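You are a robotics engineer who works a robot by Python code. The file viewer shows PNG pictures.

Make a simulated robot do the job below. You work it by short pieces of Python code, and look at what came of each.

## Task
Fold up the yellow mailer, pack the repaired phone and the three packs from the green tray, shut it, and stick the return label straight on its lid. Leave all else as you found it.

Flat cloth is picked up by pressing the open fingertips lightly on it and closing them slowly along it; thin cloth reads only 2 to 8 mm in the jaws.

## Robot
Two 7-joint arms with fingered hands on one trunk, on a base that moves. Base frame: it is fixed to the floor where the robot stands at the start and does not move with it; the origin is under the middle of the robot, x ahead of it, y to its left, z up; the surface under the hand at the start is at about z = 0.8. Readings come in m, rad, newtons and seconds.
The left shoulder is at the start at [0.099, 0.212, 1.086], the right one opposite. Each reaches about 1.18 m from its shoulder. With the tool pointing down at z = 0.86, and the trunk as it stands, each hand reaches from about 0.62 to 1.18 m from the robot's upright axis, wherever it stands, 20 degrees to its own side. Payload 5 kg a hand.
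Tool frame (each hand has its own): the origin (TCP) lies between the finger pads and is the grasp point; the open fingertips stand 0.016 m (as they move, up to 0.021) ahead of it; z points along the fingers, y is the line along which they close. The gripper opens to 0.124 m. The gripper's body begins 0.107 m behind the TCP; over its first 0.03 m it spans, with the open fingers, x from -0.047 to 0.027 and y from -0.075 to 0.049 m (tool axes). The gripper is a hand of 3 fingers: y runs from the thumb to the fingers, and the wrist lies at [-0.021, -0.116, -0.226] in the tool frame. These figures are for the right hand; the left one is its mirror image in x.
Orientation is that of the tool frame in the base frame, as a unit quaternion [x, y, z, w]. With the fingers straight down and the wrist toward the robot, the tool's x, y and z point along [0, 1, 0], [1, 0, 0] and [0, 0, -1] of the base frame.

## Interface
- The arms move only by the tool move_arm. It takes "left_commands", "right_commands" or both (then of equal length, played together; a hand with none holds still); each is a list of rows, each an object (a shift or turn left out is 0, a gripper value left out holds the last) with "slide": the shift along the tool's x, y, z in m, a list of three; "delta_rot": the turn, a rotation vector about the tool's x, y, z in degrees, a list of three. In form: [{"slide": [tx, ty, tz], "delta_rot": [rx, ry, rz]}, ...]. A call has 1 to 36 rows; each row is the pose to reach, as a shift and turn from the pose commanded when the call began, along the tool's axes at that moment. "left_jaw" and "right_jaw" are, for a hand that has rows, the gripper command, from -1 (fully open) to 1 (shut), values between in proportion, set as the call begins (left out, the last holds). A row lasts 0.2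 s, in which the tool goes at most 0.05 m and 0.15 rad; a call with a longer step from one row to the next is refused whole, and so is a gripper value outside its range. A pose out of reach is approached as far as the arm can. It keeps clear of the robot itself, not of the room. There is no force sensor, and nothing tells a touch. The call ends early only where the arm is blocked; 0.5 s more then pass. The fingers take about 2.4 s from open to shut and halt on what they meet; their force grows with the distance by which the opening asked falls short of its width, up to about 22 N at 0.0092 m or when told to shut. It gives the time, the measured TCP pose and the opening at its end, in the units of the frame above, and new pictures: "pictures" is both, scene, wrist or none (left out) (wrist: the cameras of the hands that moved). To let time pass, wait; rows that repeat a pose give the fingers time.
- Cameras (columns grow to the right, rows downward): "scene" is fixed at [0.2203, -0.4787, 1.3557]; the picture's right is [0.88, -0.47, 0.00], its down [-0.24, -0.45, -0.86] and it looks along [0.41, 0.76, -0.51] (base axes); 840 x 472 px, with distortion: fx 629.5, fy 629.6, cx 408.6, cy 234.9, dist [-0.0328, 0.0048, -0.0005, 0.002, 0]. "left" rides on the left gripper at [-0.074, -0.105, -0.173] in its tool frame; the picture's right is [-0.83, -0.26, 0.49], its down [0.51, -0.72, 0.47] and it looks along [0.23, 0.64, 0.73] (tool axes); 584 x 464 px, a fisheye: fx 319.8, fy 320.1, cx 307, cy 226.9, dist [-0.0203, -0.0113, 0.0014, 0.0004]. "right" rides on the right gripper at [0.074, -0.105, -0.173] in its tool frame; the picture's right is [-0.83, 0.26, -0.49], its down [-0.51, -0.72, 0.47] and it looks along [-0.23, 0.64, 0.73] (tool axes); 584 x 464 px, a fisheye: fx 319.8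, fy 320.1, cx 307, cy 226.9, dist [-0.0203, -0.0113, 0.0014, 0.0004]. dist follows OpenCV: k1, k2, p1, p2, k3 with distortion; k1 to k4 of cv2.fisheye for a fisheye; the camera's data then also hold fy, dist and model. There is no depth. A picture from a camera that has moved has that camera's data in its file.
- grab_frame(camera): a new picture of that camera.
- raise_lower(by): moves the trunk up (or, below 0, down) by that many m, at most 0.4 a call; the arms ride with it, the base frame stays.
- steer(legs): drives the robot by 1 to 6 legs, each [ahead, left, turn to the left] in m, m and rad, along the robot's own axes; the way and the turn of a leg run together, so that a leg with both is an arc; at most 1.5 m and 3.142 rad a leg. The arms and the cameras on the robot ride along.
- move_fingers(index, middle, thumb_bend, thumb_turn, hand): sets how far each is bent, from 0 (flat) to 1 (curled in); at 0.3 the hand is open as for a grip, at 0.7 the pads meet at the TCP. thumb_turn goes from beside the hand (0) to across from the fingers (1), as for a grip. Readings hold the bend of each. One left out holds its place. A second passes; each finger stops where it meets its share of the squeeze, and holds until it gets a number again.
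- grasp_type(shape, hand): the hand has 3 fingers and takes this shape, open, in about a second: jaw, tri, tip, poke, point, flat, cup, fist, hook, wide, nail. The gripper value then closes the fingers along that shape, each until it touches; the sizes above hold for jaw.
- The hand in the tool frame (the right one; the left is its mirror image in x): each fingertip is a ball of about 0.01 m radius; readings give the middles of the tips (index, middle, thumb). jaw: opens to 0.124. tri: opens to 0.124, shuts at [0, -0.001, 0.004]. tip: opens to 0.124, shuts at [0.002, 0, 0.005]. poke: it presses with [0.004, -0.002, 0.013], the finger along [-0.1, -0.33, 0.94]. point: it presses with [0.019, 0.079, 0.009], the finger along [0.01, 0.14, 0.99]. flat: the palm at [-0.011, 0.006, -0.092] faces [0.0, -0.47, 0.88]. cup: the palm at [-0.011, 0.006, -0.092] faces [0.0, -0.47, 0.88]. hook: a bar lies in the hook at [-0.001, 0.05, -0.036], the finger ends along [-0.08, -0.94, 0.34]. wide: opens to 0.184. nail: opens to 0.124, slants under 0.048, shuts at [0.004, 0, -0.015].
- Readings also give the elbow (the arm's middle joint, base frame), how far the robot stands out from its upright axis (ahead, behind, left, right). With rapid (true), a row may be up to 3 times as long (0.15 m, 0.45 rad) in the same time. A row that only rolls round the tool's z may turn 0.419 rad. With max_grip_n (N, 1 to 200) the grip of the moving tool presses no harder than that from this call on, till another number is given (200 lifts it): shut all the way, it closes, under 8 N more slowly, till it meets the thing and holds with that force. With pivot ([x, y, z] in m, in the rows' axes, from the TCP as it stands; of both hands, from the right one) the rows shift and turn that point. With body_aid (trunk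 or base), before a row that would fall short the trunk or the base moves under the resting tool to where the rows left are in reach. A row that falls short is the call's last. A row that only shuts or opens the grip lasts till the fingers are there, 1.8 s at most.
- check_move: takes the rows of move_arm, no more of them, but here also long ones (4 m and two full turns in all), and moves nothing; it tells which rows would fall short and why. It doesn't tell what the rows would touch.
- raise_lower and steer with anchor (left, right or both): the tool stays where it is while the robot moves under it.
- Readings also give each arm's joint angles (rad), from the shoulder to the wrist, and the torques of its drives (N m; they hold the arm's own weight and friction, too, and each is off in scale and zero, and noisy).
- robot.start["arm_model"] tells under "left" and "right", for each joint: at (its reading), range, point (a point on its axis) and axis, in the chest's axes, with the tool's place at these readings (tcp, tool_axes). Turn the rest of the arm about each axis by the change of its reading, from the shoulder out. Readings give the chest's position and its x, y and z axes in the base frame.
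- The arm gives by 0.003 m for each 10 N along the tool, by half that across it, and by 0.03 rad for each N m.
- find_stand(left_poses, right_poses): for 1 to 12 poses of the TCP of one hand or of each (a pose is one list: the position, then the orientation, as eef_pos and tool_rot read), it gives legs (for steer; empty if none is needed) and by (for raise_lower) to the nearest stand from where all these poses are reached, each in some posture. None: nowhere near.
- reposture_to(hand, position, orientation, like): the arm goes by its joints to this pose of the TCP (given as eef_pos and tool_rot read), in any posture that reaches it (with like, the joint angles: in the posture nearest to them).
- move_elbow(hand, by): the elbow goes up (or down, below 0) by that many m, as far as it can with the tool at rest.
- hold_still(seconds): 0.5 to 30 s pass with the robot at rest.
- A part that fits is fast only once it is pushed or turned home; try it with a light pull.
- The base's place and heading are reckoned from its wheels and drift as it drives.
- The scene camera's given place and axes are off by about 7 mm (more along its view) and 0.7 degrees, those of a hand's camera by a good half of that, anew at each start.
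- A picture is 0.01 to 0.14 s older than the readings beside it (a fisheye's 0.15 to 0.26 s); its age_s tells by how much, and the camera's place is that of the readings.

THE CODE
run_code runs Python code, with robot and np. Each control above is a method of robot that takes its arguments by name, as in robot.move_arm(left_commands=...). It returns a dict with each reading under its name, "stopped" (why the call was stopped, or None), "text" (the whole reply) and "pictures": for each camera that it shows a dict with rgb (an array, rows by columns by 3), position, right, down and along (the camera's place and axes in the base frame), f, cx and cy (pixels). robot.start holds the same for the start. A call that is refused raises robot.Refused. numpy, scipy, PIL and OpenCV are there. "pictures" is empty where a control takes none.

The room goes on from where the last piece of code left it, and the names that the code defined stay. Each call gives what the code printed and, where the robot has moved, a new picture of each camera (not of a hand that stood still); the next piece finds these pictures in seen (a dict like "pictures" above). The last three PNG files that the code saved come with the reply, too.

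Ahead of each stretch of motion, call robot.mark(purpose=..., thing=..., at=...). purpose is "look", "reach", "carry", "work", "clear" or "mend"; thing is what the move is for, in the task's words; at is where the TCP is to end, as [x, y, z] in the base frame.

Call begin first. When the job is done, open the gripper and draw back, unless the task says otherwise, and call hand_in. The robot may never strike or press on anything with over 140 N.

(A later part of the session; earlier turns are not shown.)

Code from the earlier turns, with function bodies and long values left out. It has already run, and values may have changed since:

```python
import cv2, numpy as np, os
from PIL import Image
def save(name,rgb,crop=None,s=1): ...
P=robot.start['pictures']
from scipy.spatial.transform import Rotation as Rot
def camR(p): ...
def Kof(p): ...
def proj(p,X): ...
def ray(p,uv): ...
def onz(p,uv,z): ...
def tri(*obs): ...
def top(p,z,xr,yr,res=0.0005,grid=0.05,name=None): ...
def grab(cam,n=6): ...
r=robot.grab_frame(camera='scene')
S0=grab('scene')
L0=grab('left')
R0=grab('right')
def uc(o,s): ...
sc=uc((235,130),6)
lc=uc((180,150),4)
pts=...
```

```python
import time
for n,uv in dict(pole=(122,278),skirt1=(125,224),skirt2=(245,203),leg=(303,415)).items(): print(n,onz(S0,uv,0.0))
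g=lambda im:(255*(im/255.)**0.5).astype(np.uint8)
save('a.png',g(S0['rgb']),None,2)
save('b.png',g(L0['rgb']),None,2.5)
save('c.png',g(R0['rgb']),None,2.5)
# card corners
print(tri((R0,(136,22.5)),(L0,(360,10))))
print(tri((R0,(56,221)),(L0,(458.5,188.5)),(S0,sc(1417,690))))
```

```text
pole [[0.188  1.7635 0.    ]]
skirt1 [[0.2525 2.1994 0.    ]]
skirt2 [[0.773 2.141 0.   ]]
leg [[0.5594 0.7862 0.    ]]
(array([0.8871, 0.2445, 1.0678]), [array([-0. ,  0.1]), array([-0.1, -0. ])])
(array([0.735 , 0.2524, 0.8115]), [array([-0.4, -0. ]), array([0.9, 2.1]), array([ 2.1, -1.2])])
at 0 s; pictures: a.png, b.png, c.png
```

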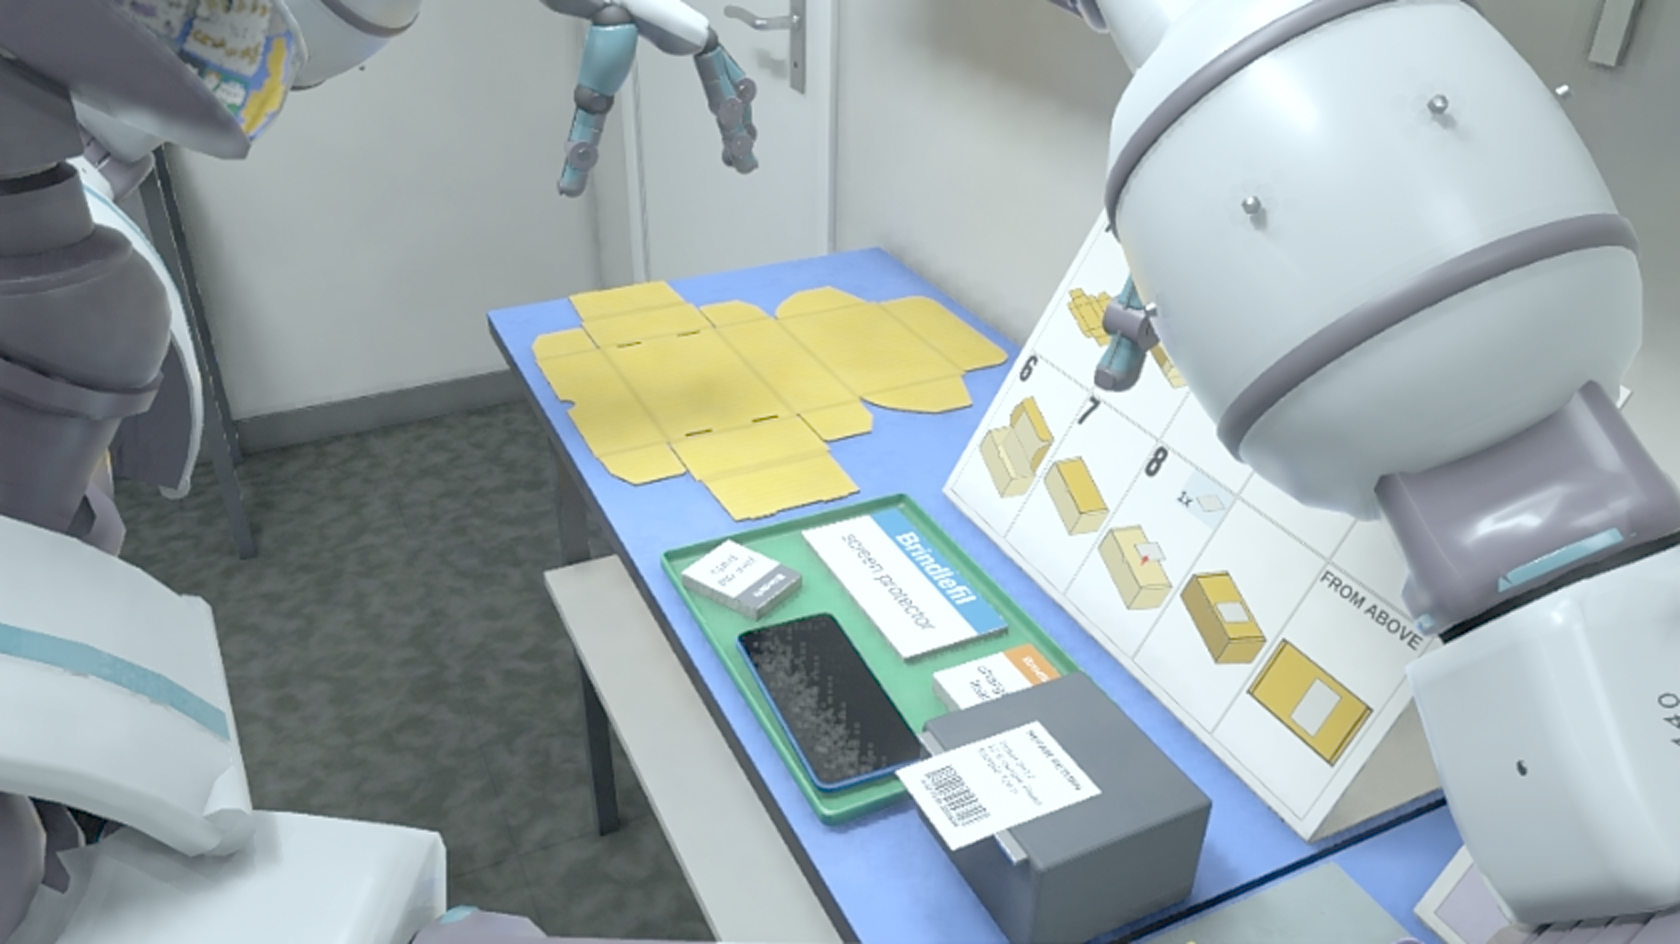

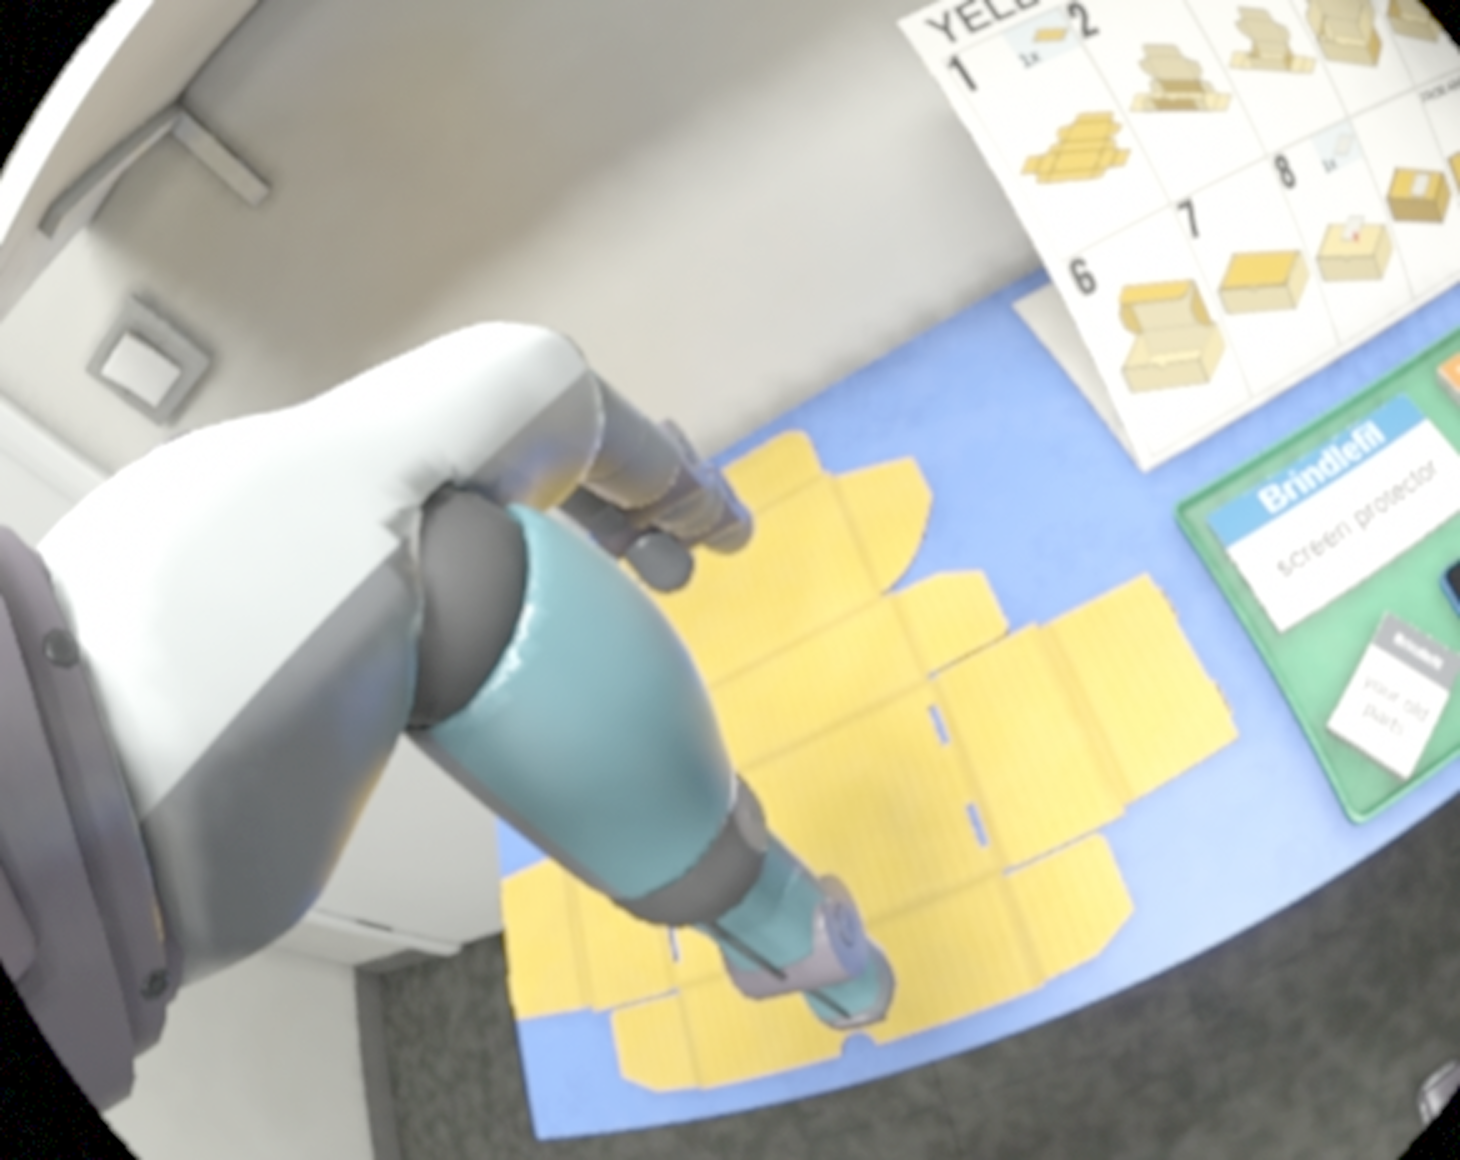

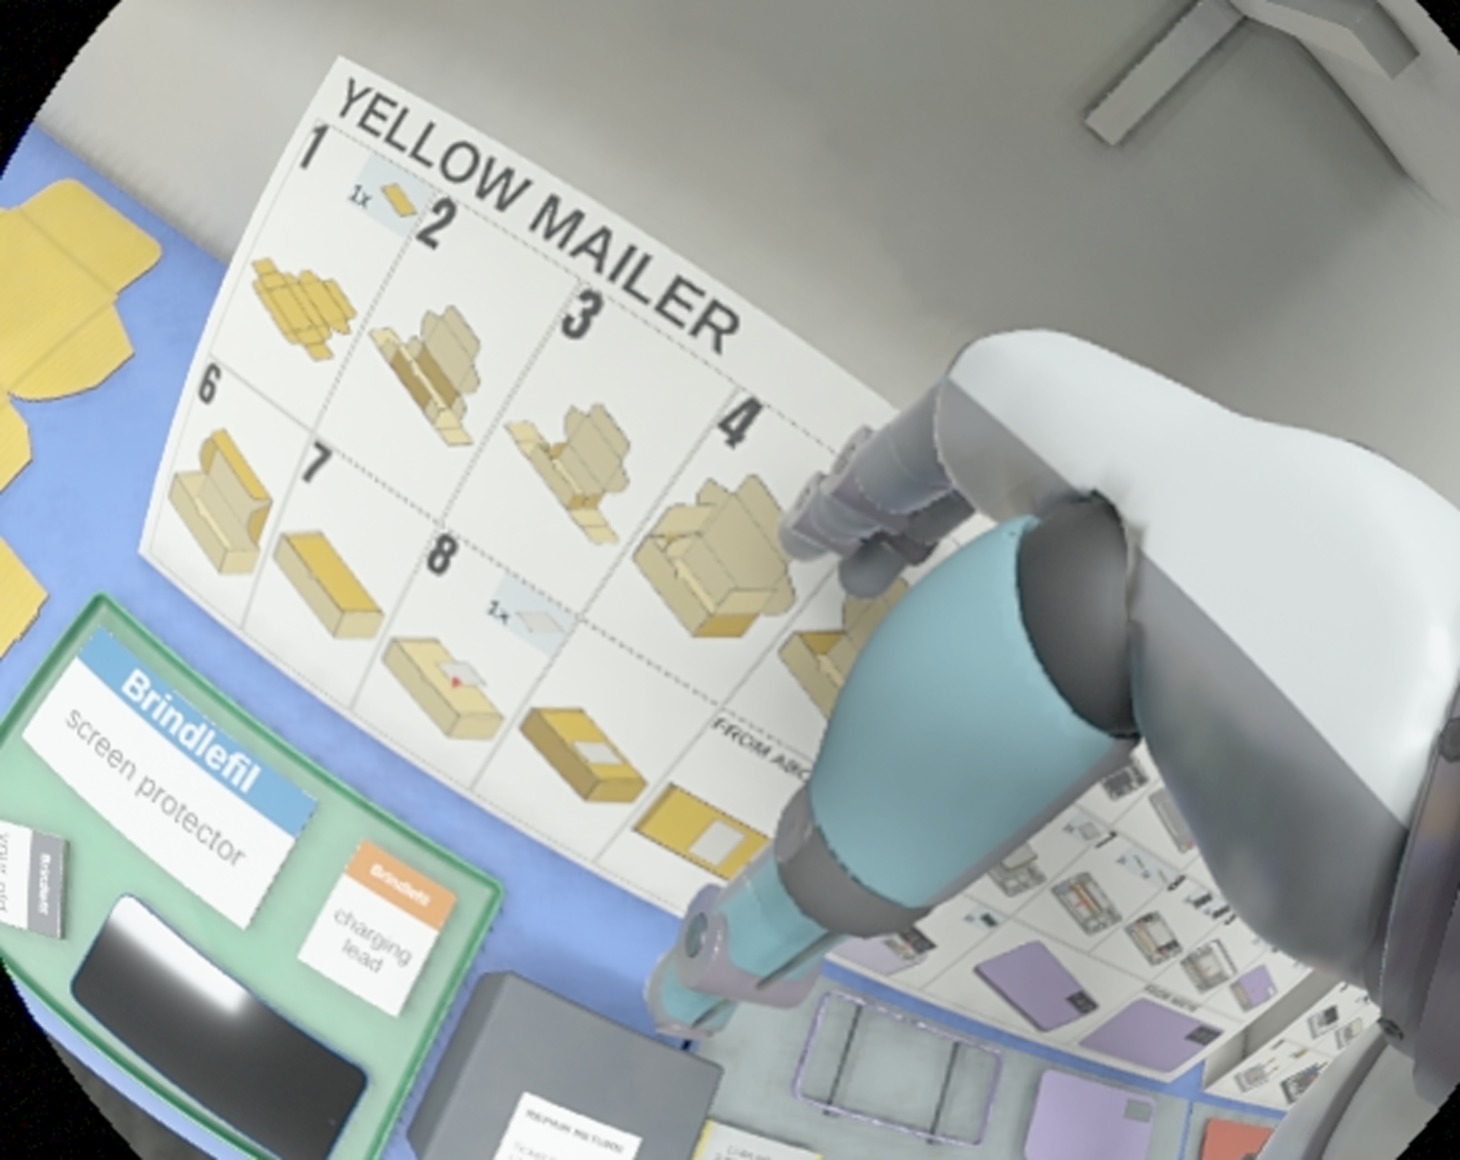

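```python
ST=robot.start
def Rq(q): return Rot.from_quat(q).as_matrix()
Rl=Rq(ST['left_tool_rot']);pl=np.array(ST['left_eef_pos'])
tips=pl+np.array(ST['left_fingertips'])@Rl.T
print('tips px in crop',(proj(S0,tips)-[250,0]+.5)*8)
hc=uc((250,0),8)
def onplane(p,uv,p0,n):
    v=ray(p,uv)[0]; return p['position']+v*((p0-p['position'])@n)/(v@n)
for n,uv,x in [('t0',(450,65),-0.01),('t1',(375,400),-0.005),('t2',(335,622),-0.002),('ttip',(290,740),0),('i0',(820,165),-0.009),('i1',(915,445),-0.009),('i2',(955,585),-0.009),('itip',(980,645),-0.009)]:
    X=onplane(S0,hc(*uv),pl+Rl[:,0]*x,Rl[:,0]); print(n,Rl.T@(X-pl))
AM=ST['arm_model']
def fk(h,q,allp=False):
    m=AM[h]; R=np.eye(3);t=np.zeros(3);pts=[];ax=[]
    for i in range(7):
        a=np.array(m['axis'][i]);a/=np.linalg.norm(a);p=np.array(m['point'][i])
        pts.append(R@p+t);ax.append(R@a)
        Ri=Rot.from_rotvec(a*(q[i]-m['at'][i])).as_matrix()
        t=R@(p-Ri@p)+t;R=R@Ri
    P_=R@np.array(m['tcp'])+t;Rt=R@np.array(m['tool_axes']).T
    return (P_,Rt,np.array(pts),np.array(ax)) if allp else (P_,Rt)
def ik(h,p,R,q0,cp,cR,it=60):
    pc=cR.T@(p-cp);Rc=cR.T@R;q=np.array(q0,float);lo,hi=np.array(AM[h]['range']).T
    for _ in range(it):
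        P_,Rt,pts,ax=fk(h,q,True)
        e=np.r_[pc-P_,0.3*Rot.from_matrix(Rc@Rt.T).as_rotvec()]
        if np.linalg.norm(e)<1e-4:break
        J=np.r_[np.cross(ax,P_-pts).T,0.3*ax.T]
        dq=J.T@np.linalg.solve(J@J.T+1e-4*np.eye(6),e); dq*=min(1,0.3/np.abs(dq).max())
        q=np.clip(q+dq,lo,hi)
    return q,np.linalg.norm(e),cp+cR@pts[3]
cp=np.array(ST['chest position']);cR=np.array(ST['chest axes']).T
for h in('left','right'):
    P_,Rt,pts,ax=fk(h,ST[h+'_joint angles'],True);print(cp+cR@P_,ST[h+'_eef_pos']);print(cp+pts@cR.T)
```

```text
tips px in crop [[1002.3194  670.0373]
 [ 951.8935  644.5932]
 [ 315.2573  752.8987]]
t0 [-0.01   -0.038  -0.1247]
t1 [-0.005  -0.0559 -0.065 ]
t2 [-0.002  -0.0665 -0.0235]
ttip [ 0.     -0.077  -0.0013]
i0 [-0.009   0.035  -0.0995]
i1 [-0.009   0.053  -0.0439]
i2 [-0.009   0.0608 -0.0148]
itip [-0.009   0.066  -0.0018]
[0.5781 0.443  1.0499] [0.5785, 0.4424, 1.0489]
[[0.099  0.1284 1.0866]
 [0.099  0.2122 1.0866]
 [0.1047 0.3549 1.0723]
 [0.1487 0.6885 1.0573]
 [0.2622 0.6365 1.1326]
 [0.4624 0.4643 1.2754]
 [0.4955 0.4643 1.2315]]
[ 0.6993 -0.0483  1.0774] [0.6999, -0.0497, 1.0769]
[[ 0.099  -0.1275  1.0866]
 [ 0.099  -0.2112  1.0866]
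 [ 0.222  -0.2828  1.0681]
 [ 0.5261 -0.4258  1.0457]
 [ 0.5685 -0.3156  1.1313]
 [ 0.5836 -0.0697  1.3029]
 [ 0.6166 -0.0697  1.259 ]]
at 0 s; pictures: none, as the robot has not moved
```

```python
def nrm(v): v=np.array(v,float); return v/np.linalg.norm(v)
def RZ(d): return Rot.from_euler('z',d,degrees=True).as_matrix()
def RX(d): return Rot.from_euler('x',d,degrees=True).as_matrix()
def RY(d): return Rot.from_euler('y',d,degrees=True).as_matrix()
def Ryz(y,z):
    z=nrm(z);y=np.array(y,float);y=nrm(y-z*(y@z));return np.c_[np.cross(y,z),y,z]
DOWN=Ryz([1,0,0],[0,0,-1])
BO=np.array([0.589,0.715,0.807]);BR=RZ(-3)
def B(u,v,w): return BO+BR@np.array([u,v,w],float)
key={'right':[(B(0,-0.03,0.016),BR@RZ(90)@DOWN),(B(0,-0.03,0.016),BR@RY(-25)@RZ(90)@DOWN),(B(0.055,-0.205,0.016),BR@RZ(90)@DOWN),(B(0,-0.08,0.05),BR@Ryz([1,0,0],[0,1,-0.5]))],
'left':[(B(0.125,0.09,0),BR@Ryz([0,0,-1],[0,-1,0])),(B(0.06,0.09,0.06),BR@Ryz([1,0,0],[0,-1,-0.3])),(B(-0.118,0.09,0),BR@Ryz([0,0,1],[0,-1,0])),(B(-0.12,0.05,-0.01),BR@Ryz([0,0,1],[1,-0.6,0])),(B(0,0.1,0.03),BR@RZ(-90)@DOWN),(B(0,0.2,0.0),BR@Ryz([0,0,1],[0,-1,0]))]}
rng=np.random.default_rng(0)
def sols(h,p,R,cp,cR,n=30):
    lo,hi=np.array(AM[h]['range']).T;out=[]
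    for _ in range(n):
        q,e,el=ik(h,p,R,np.clip(np.array(AM[h]['at'])+rng.normal(0,0.7,7),lo,hi),cp,cR)
        if e<1e-3: out.append((np.min(np.r_[q-lo,hi-q]),q,el))
    return sorted(out,key=lambda a:-a[0])
for st in [(-0.05,0.62),(-0.15,0.65)]:
    print(st)
    for h in key:
        for p,R in key[h]:
            s=sols(h,p,R,cp+[st[0],st[1],0],cR,15)
            print(' ',h,len(s),*( (round(s[0][0],2),s[0][1].round(2),s[0][2].round(2)) if s else ()))
pose=lambda p,R:list(map(float,p))+list(map(float,Rot.from_matrix(R).as_quat()))
print(robot.find_stand(left_poses=[pose(*k) for k in key['left']],right_poses=[pose(*k) for k in key['right']]))
```

```text
(-0.05, 0.62)
  right 14 0.57 [ 2.    0.63 -1.4   1.95  1.59 -1.04 -0.26] [0.45 0.15 1.01]
  right 14 0.33 [ 1.88  0.66 -1.34  2.19  1.02 -1.07 -0.12] [0.43 0.14 0.97]
  right 13 0.63 [ 1.93  0.9  -1.3   1.88  1.8  -1.13 -0.64] [0.36 0.05 1.01]
  right 15 0.2 [ 1.49  0.99 -1.15  2.32  0.47 -0.61  2.03] [0.28 0.03 0.91]
  left 14 0.62 [ 1.76  1.   -1.29  1.55  2.24 -1.13  1.79] [0.31 1.22 0.97]
  left 10 0.53 [ 1.07  1.13 -0.58  1.98  2.02 -0.45  0.51] [0.17 1.26 0.9 ]
  left 12 0.3 [ 0.6   0.32  0.15  1.77  2.56 -1.55 -1.33] [0.07 0.99 0.63]
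  left 10 0.31 [ 0.77  1.17 -1.1   2.2  -2.08 -1.13  2.63] [0.1  1.26 0.87]
  left 14 0.49 [ 1.48  0.9  -0.68  1.94  1.72 -1.52 -0.76] [0.3  1.19 0.9 ]
  left 12 0.4 [ 0.96  0.75 -0.36  1.33 -0.12  1.6   1.47] [0.19 1.15 0.76]
(-0.15, 0.65)
  right 14 0.83 [ 2.12  0.6  -1.53  1.68  1.81 -0.99 -0.54] [0.36 0.2  1.05]
  right 14 0.56 [ 1.93  0.67 -1.35  1.95  1.19 -0.95 -0.36] [0.33 0.17 0.99]
  right 13 0.86 [ 2.06  0.81 -1.44  1.57  1.95 -1.15 -0.87] [0.3  0.12 1.04]
  right 15 0.44 [ 1.33  0.85 -0.84  2.08  0.88 -0.63  1.51] [0.18 0.1  0.85]
  left 13 0.36 [ 1.45  0.5  -0.42  1.23  1.6  -1.65  1.89] [0.28 1.08 0.82]
  left 12 0.77 [ 1.41  1.   -0.88  1.74  2.07 -0.46  0.46] [0.16 1.25 0.9 ]
  left 13 0.51 [ 0.82  0.37 -0.04  1.55 -0.55  1.49  1.71] [0.07 1.04 0.66]
  left 8 0.45 [ 0.59  0.83 -0.61  2.06  0.82  0.75 -0.25] [-0.04  1.2   0.75]
  left 13 0.83 [ 2.13  0.89 -1.52  1.65 -1.1   1.16  2.18] [0.28 1.21 1.07]
  left 12 0.17 [ 1.16  0.27  0.2   1.03  2.38 -1.83 -1.31] [0.21 1.   0.71]
{'stopped': None, 'text': 'legs: [[0.15, 0.3, 0.0]]\nby: -0.2', 'legs': [[0.15, 0.3, 0.0]], 'by': -0.2, 'pictures': {}}
at 0 s; pictures: scene
```

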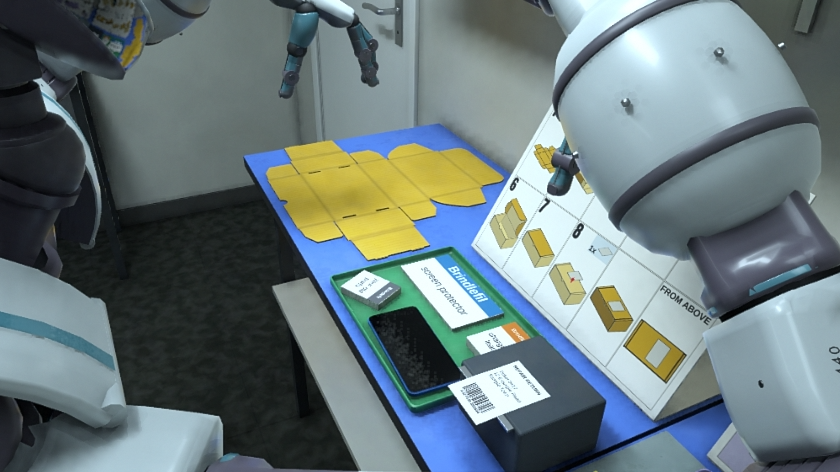

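```python
robot.mark(purpose='reach',thing='yellow mailer',at=[0.58,0.59,1.077])
r=robot.steer(legs=[[-0.12,0.64,0.0]]);print(r['text'])
S1=grab('scene');L1=grab('left');R1=grab('right')
```

```text
clock: 6.5
left_eef_pos: [0.4518, 1.0931, 1.049]
left_tool_rot: [0.706, 0.708, 0.001, 0.0]
left_finger_gap: 0.1237
left_shape: jaw
left_bend: [0.3, 0.3, 0.3, 0.97]
left_fingertips: [[-0.0086, 0.0709, 0.0041], [0.0163, 0.0712, 0.0055], [0.0002, -0.0723, 0.0019]]
left_joint angles: [1.007, 1.463, 0.168, 2.204, 1.426, -1.55, 0.613]
left_joint torques: [9.53, 26.47, 26.65, -2.11, -0.19, 0.91, 0.06]
left_elbow: [0.0221, 1.3377, 1.0611]
right_eef_pos: [0.5743, 0.6007, 1.0766]
right_tool_rot: [0.706, 0.708, -0.001, 0.0]
right_finger_gap: 0.1236
right_shape: jaw
right_bend: [0.3, 0.3, 0.3, 0.97]
right_fingertips: [[0.0085, 0.0714, 0.004], [-0.016, 0.0716, 0.0059], [0.0, -0.0723, 0.0012]]
right_joint angles: [2.053, 0.522, -0.88, 2.025, 1.011, -2.011, 1.131]
right_joint torques: [39.58, 4.21, 12.92, -2.32, -0.77, 0.26, -0.2]
right_elbow: [0.4048, 0.2204, 1.0461]
trunk travel left (down, up): [-0.275, 0.288]
robot x, y, heading: [-0.1244, 0.6457, 0.001]
stands out: [0.796, 0.297, 0.774, 0.518]
chest position: [-0.0413, 0.6468, 1.0986]
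chest axes: [[0.8073, 0.0024, -0.5901], [-0.0032, 1.0, -0.0003], [0.5901, 0.0022, 0.8073]]
at 6 s; pictures: scene, right, left
```

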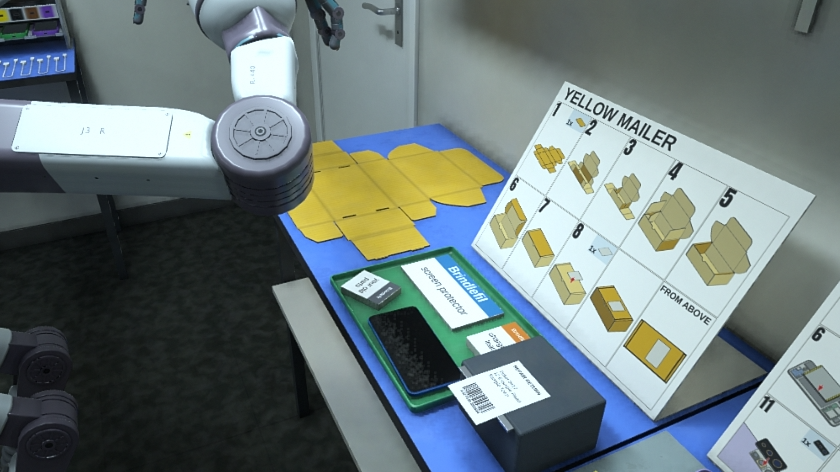

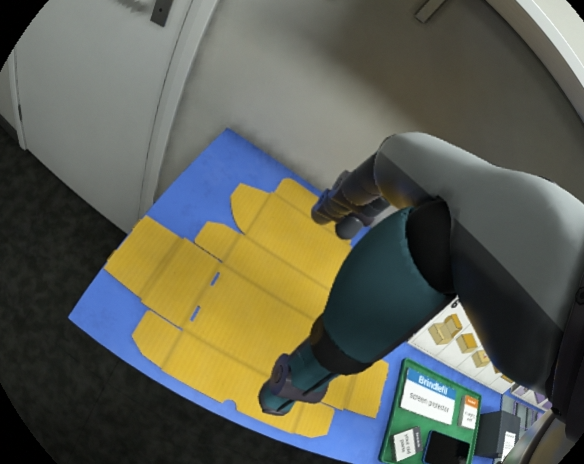

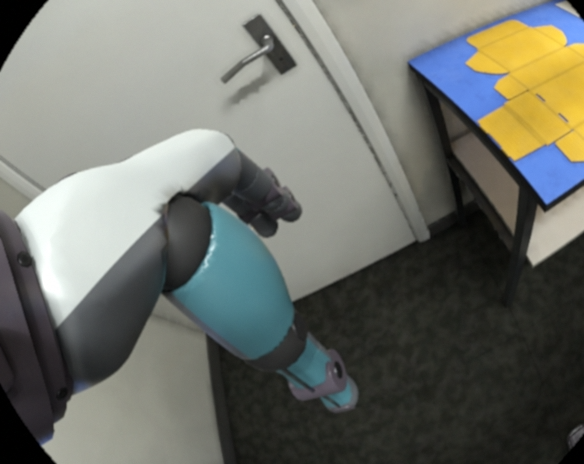

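```python
save('a.png',S1['rgb'],(470,70,820,420),4)
save('b.png',R1['rgb'],(60,120,420,464),4)
save('c.png',L1['rgb'],(400,0,584,220),6)
```

```text
at 6 s; pictures: a.png, b.png, c.png
```

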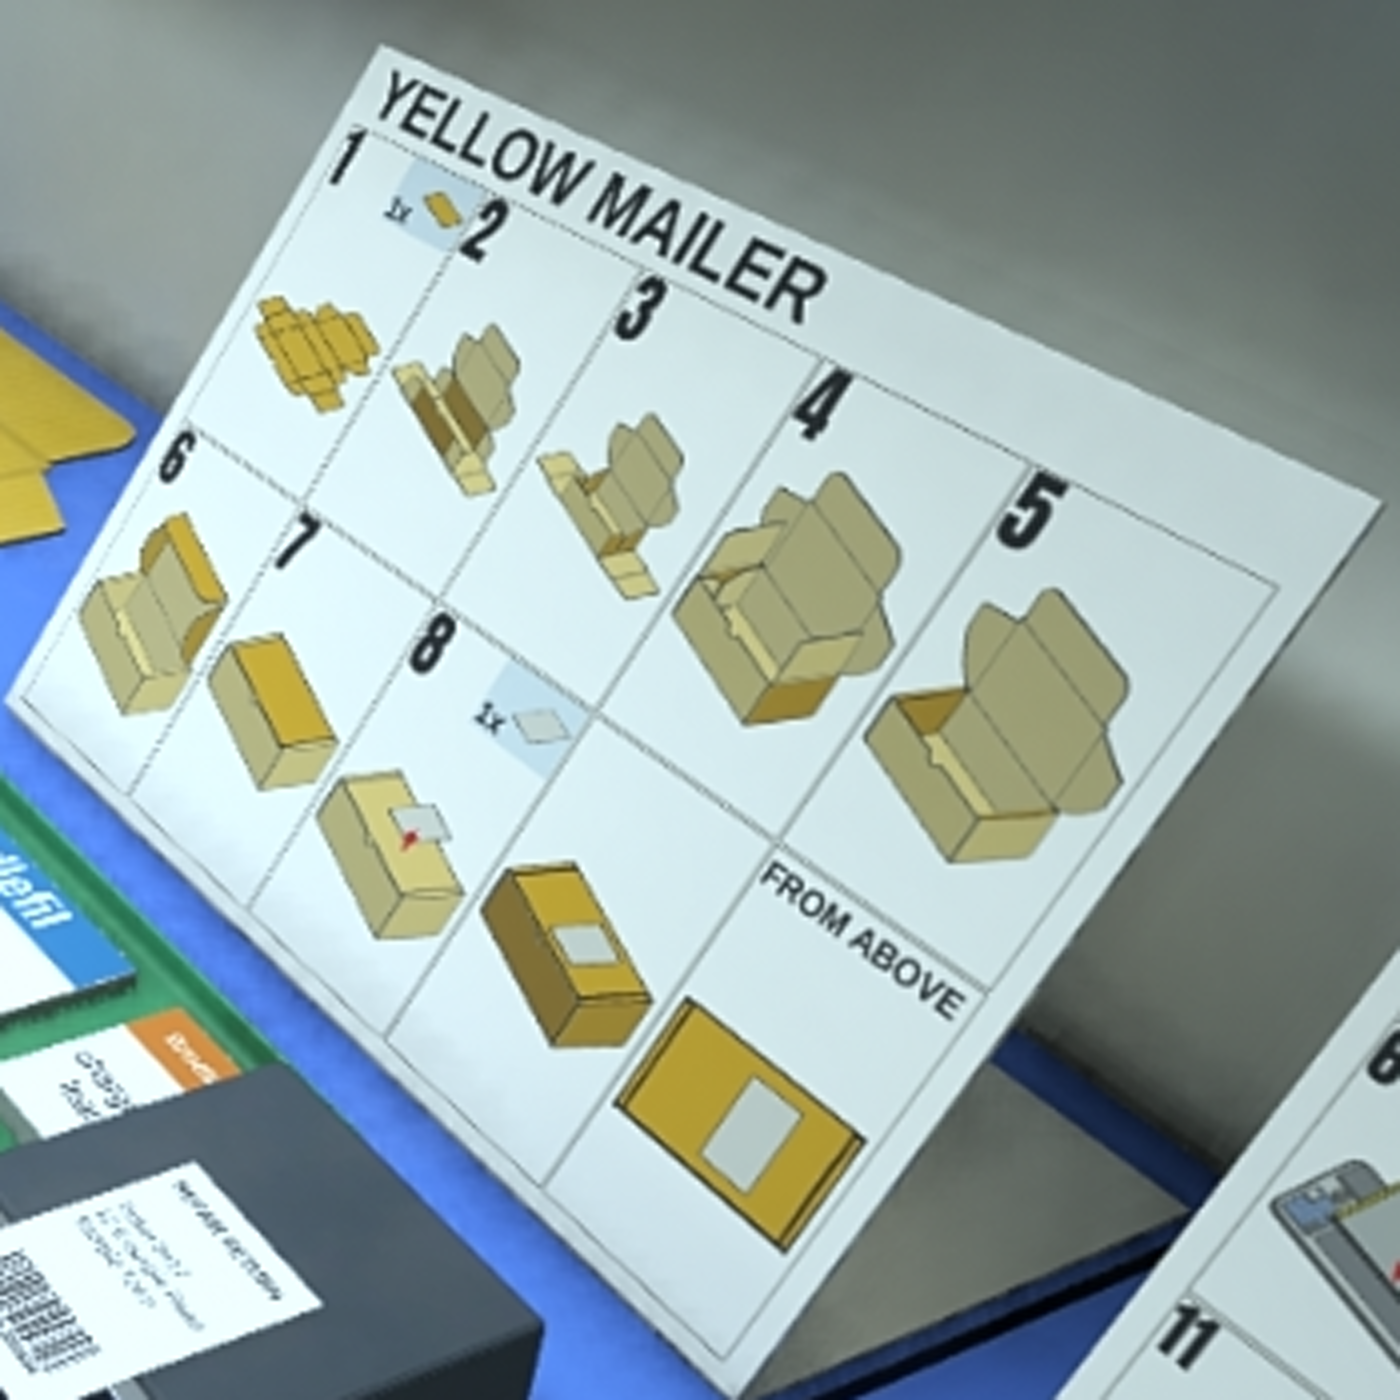

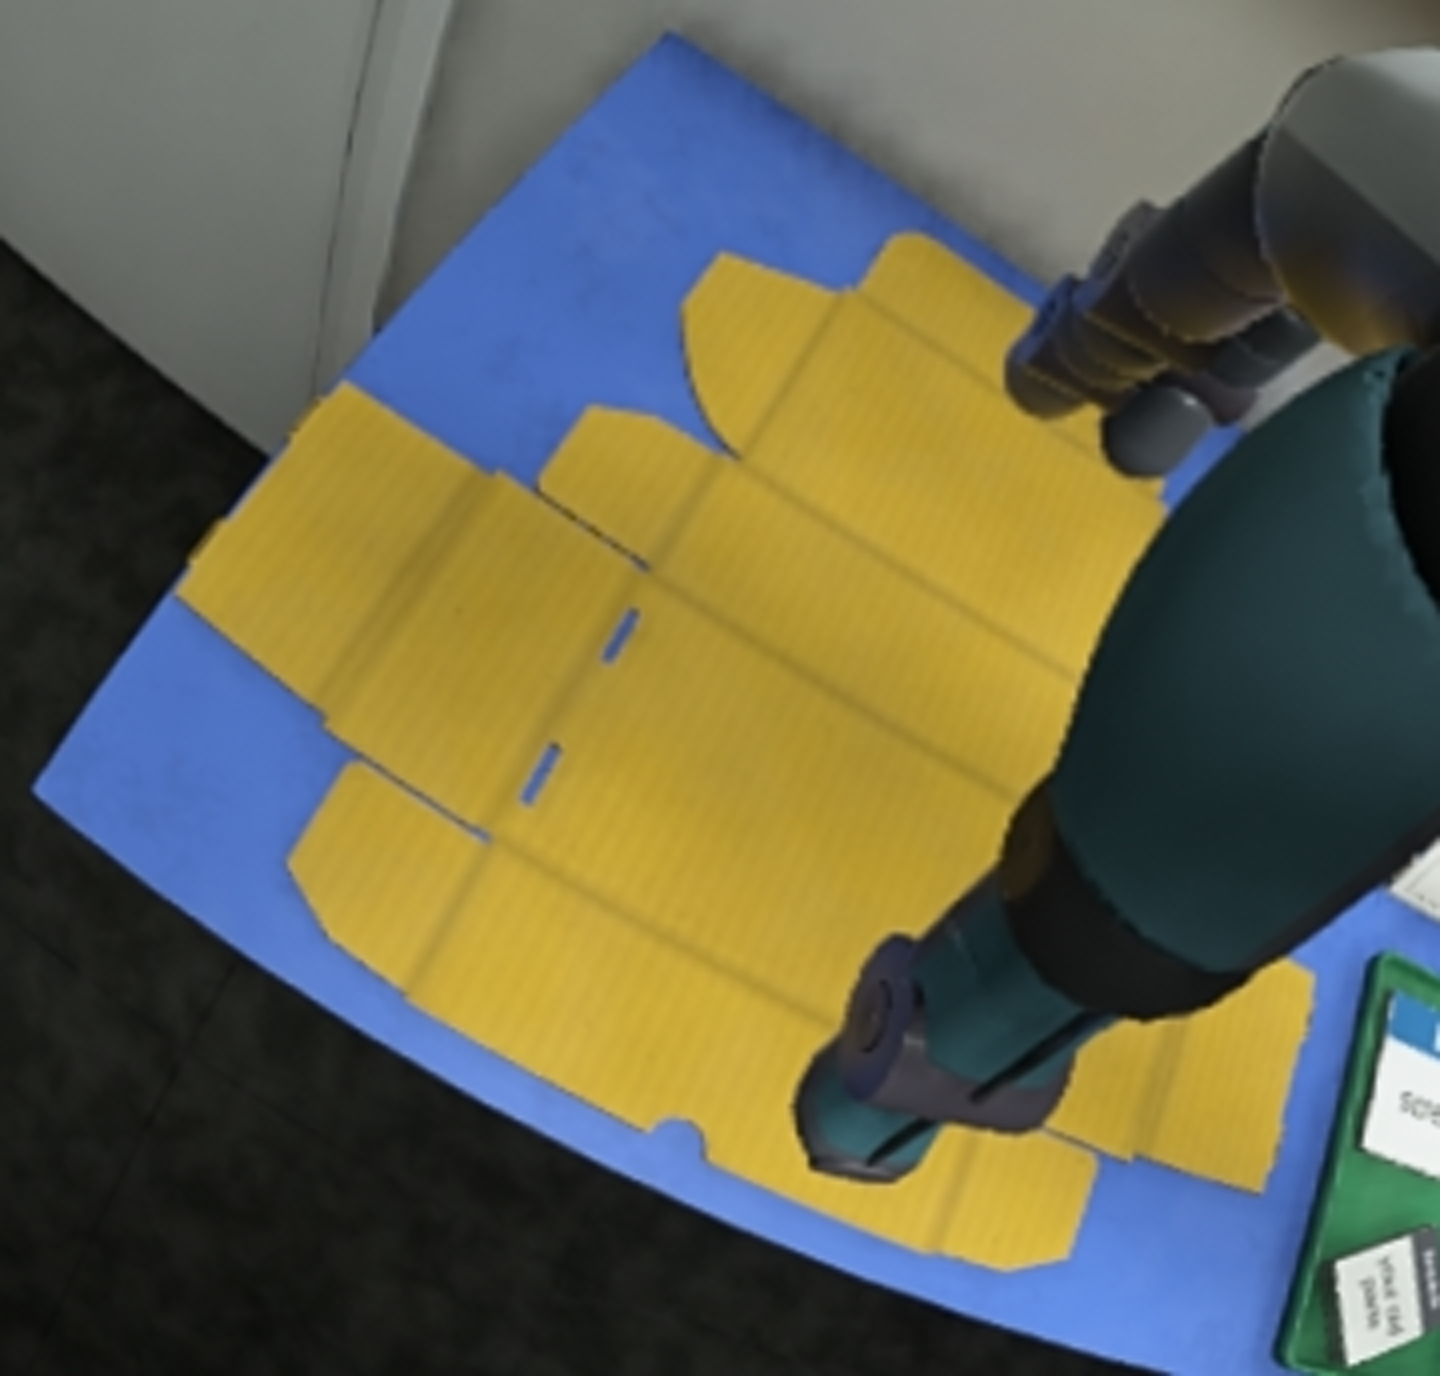

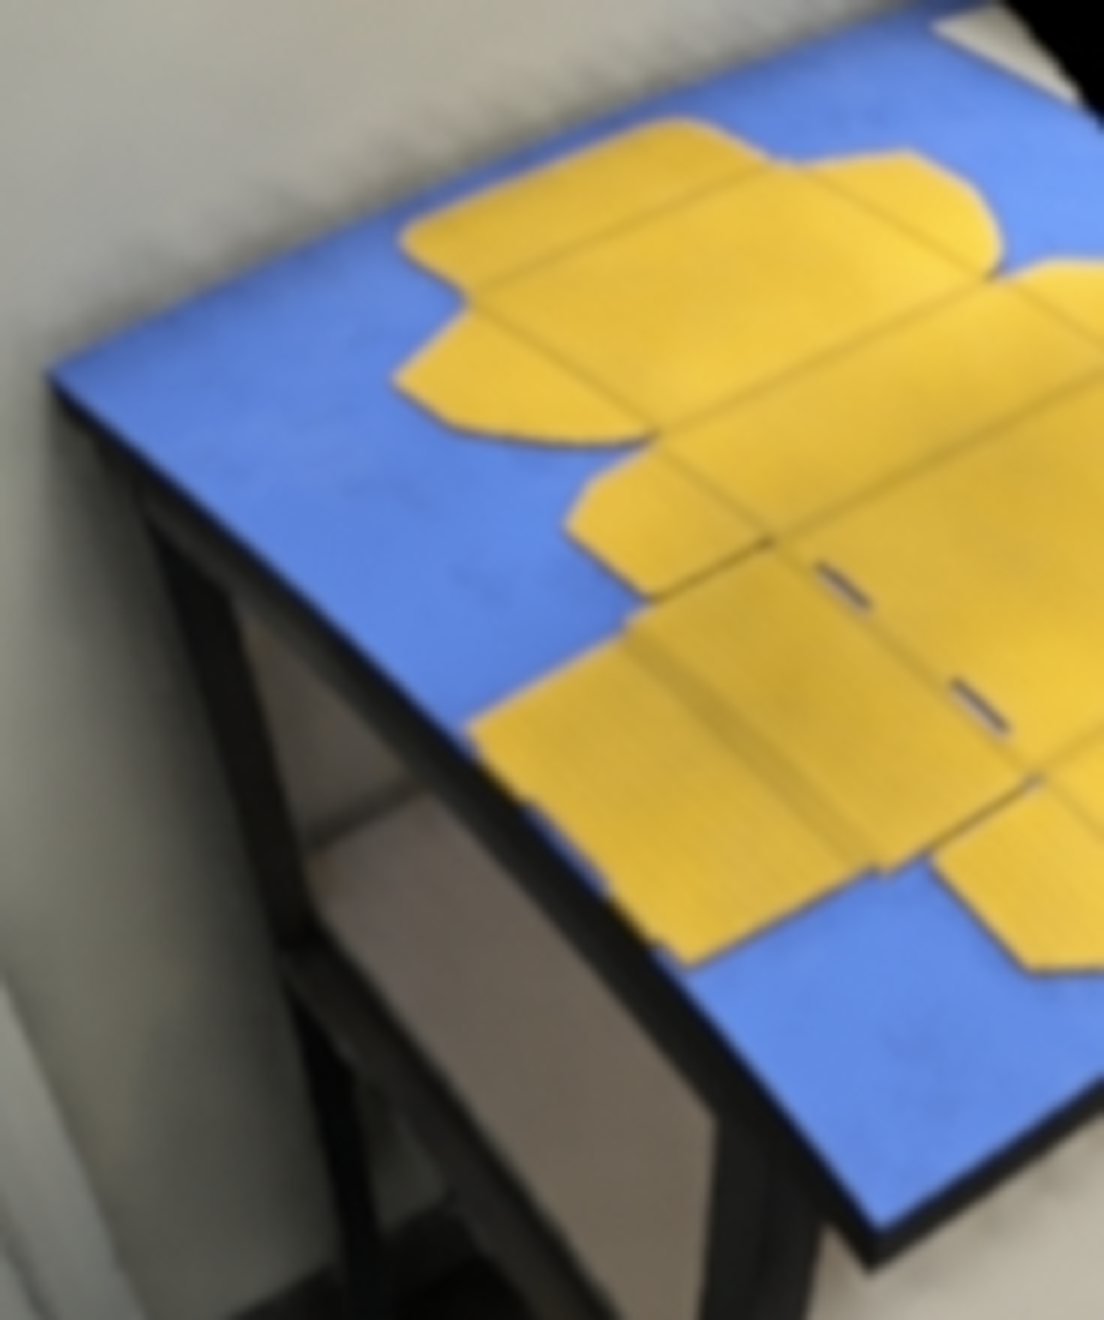

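```python
rc=uc((60,120),4);lc1=uc((400,0),6)
obs1={'tableFL':((33,790),(880,1232)),'tableBL':((671,31),(48,372)),'baseFL':((490,838),(1040,778)),'baseBL':((650,570),(772,541)),'LinF':((175,594),(690,968)),'LinB':((346,380),(464,728)),
'LoutF':((323,723),(886,877)),'LoutB':((499,470),(622,622)),'earFL0':((354,757),(930,856)),'earFL1':((286,864),(1035,974)),'earBL0':((537,488),(650,600)),'earBL1':((590,405),(562,525)),'wingL1':((722,251),(391,380)),'lidhL':((738,457),(655,438))}
for k,(a,b) in obs1.items():
    X,e=tri((R1,rc(*a)),(L1,lc1(*b))); print(k,X,e)
from scipy.spatial.transform import Slerp
LAST=r
def meas(h,r=None):
    r=r or LAST; return np.array(r[h+'_eef_pos']),Rq(r[h+'_tool_rot'])
def tipsW(h,r=None):
    r=r or LAST; p,R=meas(h,r); return p+np.array(r[h+'_fingertips'])@R.T
CMD={h:meas(h) for h in('left','right')}
def interp(a,wps,ds=0.04,dr=0.13):
    out=[]
    for w in wps:
        p,R=w[0],w[1]; d=w[2] if len(w)>2 else ds
        rv=Rot.from_matrix(a[1].T@R).as_rotvec()
        n=max(1,int(np.ceil(max(np.linalg.norm(p-a[0])/d,np.linalg.norm(rv)/dr)-1e-6)))
        for i in range(1,n+1): out.append((a[0]+(p-a[0])*i/n,a[1]@Rot.from_rotvec(rv*i/n).as_matrix()))
        a=(p,R)
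    return out
def rows(h,ps):
    p0,R0=CMD[h];return [{'slide':(R0.T@(p-p0)).tolist(),'delta_rot':np.degrees(Rot.from_matrix(R0.T@R).as_rotvec()).tolist()} for p,R in ps]
def toB(X): return (np.array(X)-BO)@BR
def report(hs=('left','right')):
    r=LAST
    print('t',r['clock'],'stopped:',r['stopped'])
    for h in hs:
        p,R=meas(h)
        print(h,'tcp',p,'B',toB(p),'err mm',((p-CMD[h][0])*1000).round(1),'rot err deg',np.degrees(Rot.from_matrix(R@CMD[h][1].T).as_rotvec()).round(2),'gap',r[h+'_finger_gap'],'bend',r[h+'_bend'])
        print('   tipsB',toB(tipsW(h)).round(4).tolist(),'q',r[h+'_joint angles'],'tau',r[h+'_joint torques'],'elbow',r[h+'_elbow'])
def plan(left=None,right=None,ds=0.04,dr=0.13):
    ps={h:interp(CMD[h],w,ds,dr) for h,w in(('left',left),('right',right)) if w}
    n=max(len(v) for v in ps.values())
    for h in ps: ps[h]+= [ps[h][-1]]*(n-len(ps[h]))
    return ps,n
def check(left=None,right=None,**k):
    ps,n=plan(left,right,**k)
    idx=np.unique(np.linspace(0,n-1,min(n,36)).round().astype(int))
    r=robot.check_move(**{h+'_commands':rows(h,[ps[h][i] for i in idx]) for h in ps});print(n,'rows:',r['text'])
LOG=[]
def go(left=None,right=None,ds=0.04,dr=0.13,quiet=False,**kw):
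    global LAST
    ps,n=plan(left,right,ds,dr)
    for i in range(0,n,36):
        LAST=robot.move_arm(**{h+'_commands':rows(h,ps[h][i:i+36]) for h in ps},**(kw if i==0 else {}))
        LOG.append(LAST)
        if LAST['stopped']:
            print('STOPPED',LAST['text'])
            for h in ps: CMD[h]=meas(h)
            return LAST
        for h in ps: CMD[h]=ps[h][i:i+36][-1]
    if not quiet: report(list(ps))
    return LAST
report()
```

```text
tableFL [0.5103 0.8017 0.8057] [array([ 0.3, -2.3]), array([1.6, 1.2])]
tableBL [0.9918 0.7733 0.8037] [array([ 0.6, -2.3]), array([1.6, 1.3])]
baseFL [0.585  0.6528 0.809 ] [array([ 0.2, -3. ]), array([1.9, 1.3])]
baseBL [0.7125 0.6442 0.8069] [array([ 0.4, -3.1]), array([2.1, 1.5])]
LinF [0.5999 0.7935 0.8097] [array([ 0.4, -2.5]), array([1.7, 1.3])]
LinB [0.7122 0.7869 0.8083] [array([ 0.4, -2.4]), array([1.7, 1.3])]
LoutF [0.5899 0.7229 0.8081] [array([ 0.3, -2.3]), array([1.5, 1.1])]
LoutB [0.7152 0.7153 0.8081] [array([ 0.5, -2.9]), array([1.9, 1.5])]
earFL0 [0.5851 0.7076 0.8107] [array([ 0.3, -2.7]), array([1.8, 1.3])]
earFL1 [0.5387 0.7109 0.81  ] [array([ 0.2, -2.4]), array([1.6, 1.1])]
earBL0 [0.7186 0.6989 0.806 ] [array([ 0.5, -3. ]), array([2. , 1.5])]
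earBL1 [0.763  0.698  0.8091] [array([ 0.5, -3. ]), array([2. , 1.5])]
wingL1 [0.8739 0.6848 0.8076] [array([ 0.6, -2.5]), array([1.7, 1.4])]
lidhL [0.7819 0.633  0.8044] [array([ 0.5, -2.9]), array([1.9, 1.5])]
t 6.5 stopped: None
left tcp [0.4518 1.0931 1.049 ] B [-0.1568  0.3704  0.242 ] err mm [0. 0. 0.] rot err deg [0. 0. 0.] gap 0.1237 bend [0.3, 0.3, 0.3, 0.97]
   tipsB [[-0.0855, 0.3657, 0.238], [-0.0866, 0.3906, 0.2366], [-0.229, 0.3666, 0.24]] q [1.007, 1.463, 0.168, 2.204, 1.426, -1.55, 0.613] tau [9.53, 26.47, 26.65, -2.11, -0.19, 0.91, 0.06] elbow [0.0221, 1.3377, 1.0611]
right tcp [0.5743 0.6007 1.0766] B [-0.0087 -0.1149  0.2696] err mm [0. 0. 0.] rot err deg [0. 0. 0.] gap 0.1236 bend [0.3, 0.3, 0.3, 0.97]
   tipsB [[0.0621, -0.1025, 0.2655], [0.0637, -0.1269, 0.2636], [-0.0809, -0.1189, 0.2685]] q [2.053, 0.522, -0.88, 2.025, 1.011, -2.011, 1.131] tau [39.58, 4.21, 12.92, -2.32, -0.77, 0.26, -0.2] elbow [0.4048, 0.2204, 1.0461]
at 6 s; pictures: none, as the robot has not moved
```

```python
def jawv(gap): return float(np.clip(1-2*gap/0.124,-1,1))
def Rpy(pitch,yaw,roll=0): # tool z pitched below horizontal, heading yaw in box frame
    return BR@RZ(yaw)@RY(90-pitch).T@DOWN@RZ(roll)
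BO=np.array([0.642,0.543,0.807]);BR=RZ(-3.2)
print(Rpy(35,0))
wr=[(B(0.015,-0.04,0.075),Rpy(90,90))]
wl=[(B(-0.17,0.36,0.13),Rpy(70,-35))]
check(left=wl,right=wr)
robot.mark(purpose='reach',thing='yellow mailer',at=wr[0][0].tolist())
go(left=wl,right=wr,right_jaw=jawv(0.07))
S2=grab('scene');L2=grab('left');R2=grab('right')
```

```text
[[ 0.0558  0.5727  0.8179]
 [ 0.9984 -0.032  -0.0457]
 [ 0.      0.8192 -0.5736]]
12 rows: every row is in reach
left fingertips at the last pose, as now bent (base frame): [[0.541, 0.861, 0.958], [0.557, 0.881, 0.957], [0.44, 0.952, 0.911]]
right fingertips at the last pose, as now bent (base frame): [[0.652, 0.574, 0.878], [0.677, 0.573, 0.877], [0.653, 0.431, 0.88]]
t 9.4 stopped: None
left tcp [0.4933 0.9095 0.9371] B [-0.1689  0.3576  0.1301] err mm [ 0.9 -2.4  0.1] rot err deg [0.04 0.19 0.33] gap 0.1237 bend [0.3, 0.3, 0.3, 0.97]
   tipsB [[-0.1178, 0.3118, 0.1503], [-0.1029, 0.3305, 0.1494], [-0.2242, 0.3961, 0.1038]] q [0.909, 1.072, 0.037, 2.337, 1.318, -1.154, 0.112] tau [11.92, 21.78, 24.7, 2.75, 0.1, 1.93, -0.06] elbow [0.0708, 1.2811, 0.8771]
right tcp [0.6581 0.5023 0.8811] B [ 0.0183 -0.0397  0.0741] err mm [ 3.4  0.1 -0.9] rot err deg [ 0.45 -0.13  0.34] gap 0.069 bend [0.48, 0.47, 0.48, 1.0]
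   tipsB [[0.0104, 0.0037, 0.0691], [0.0334, 0.0051, 0.0689], [0.019, -0.0842, 0.07]] q [1.768, 0.705, -0.864, 1.58, 1.688, -1.497, -0.754] tau [41.6, 9.78, 14.77, 3.64, 1.05, 0.42, -0.14] elbow [0.3349, 0.1493, 0.9474]
at 9 s; pictures: scene, right, left
```

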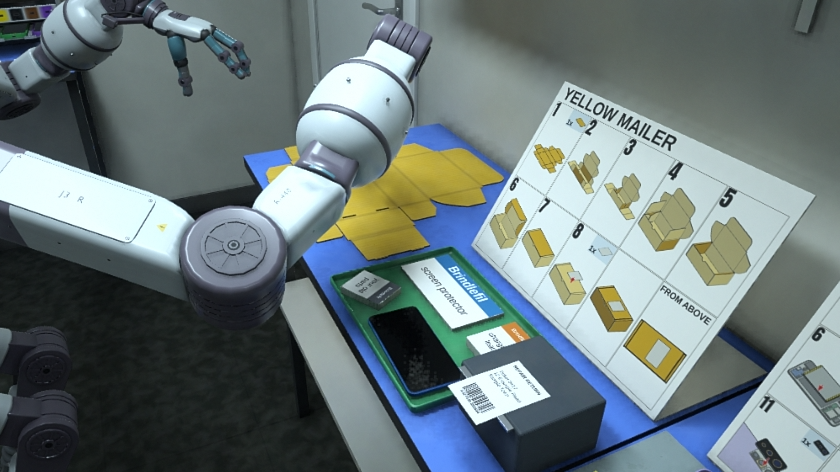

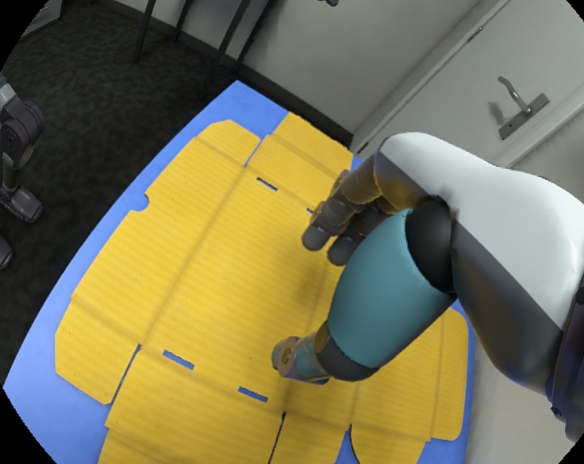

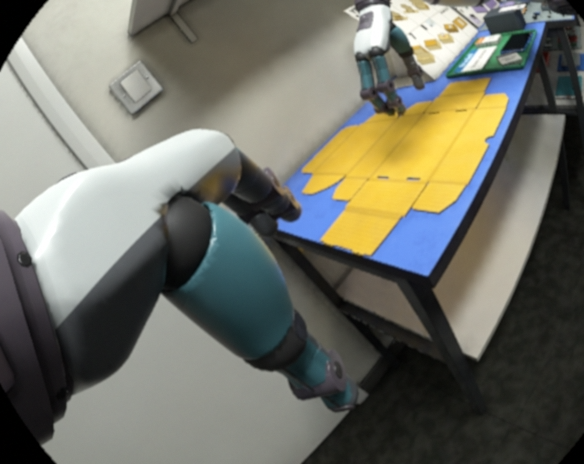

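```python
save('a.png',R2['rgb'],(40,70,400,464),4)
save('b.png',L2['rgb'],(280,0,560,290),5)
```

```text
at 9 s; pictures: a.png, b.png
```

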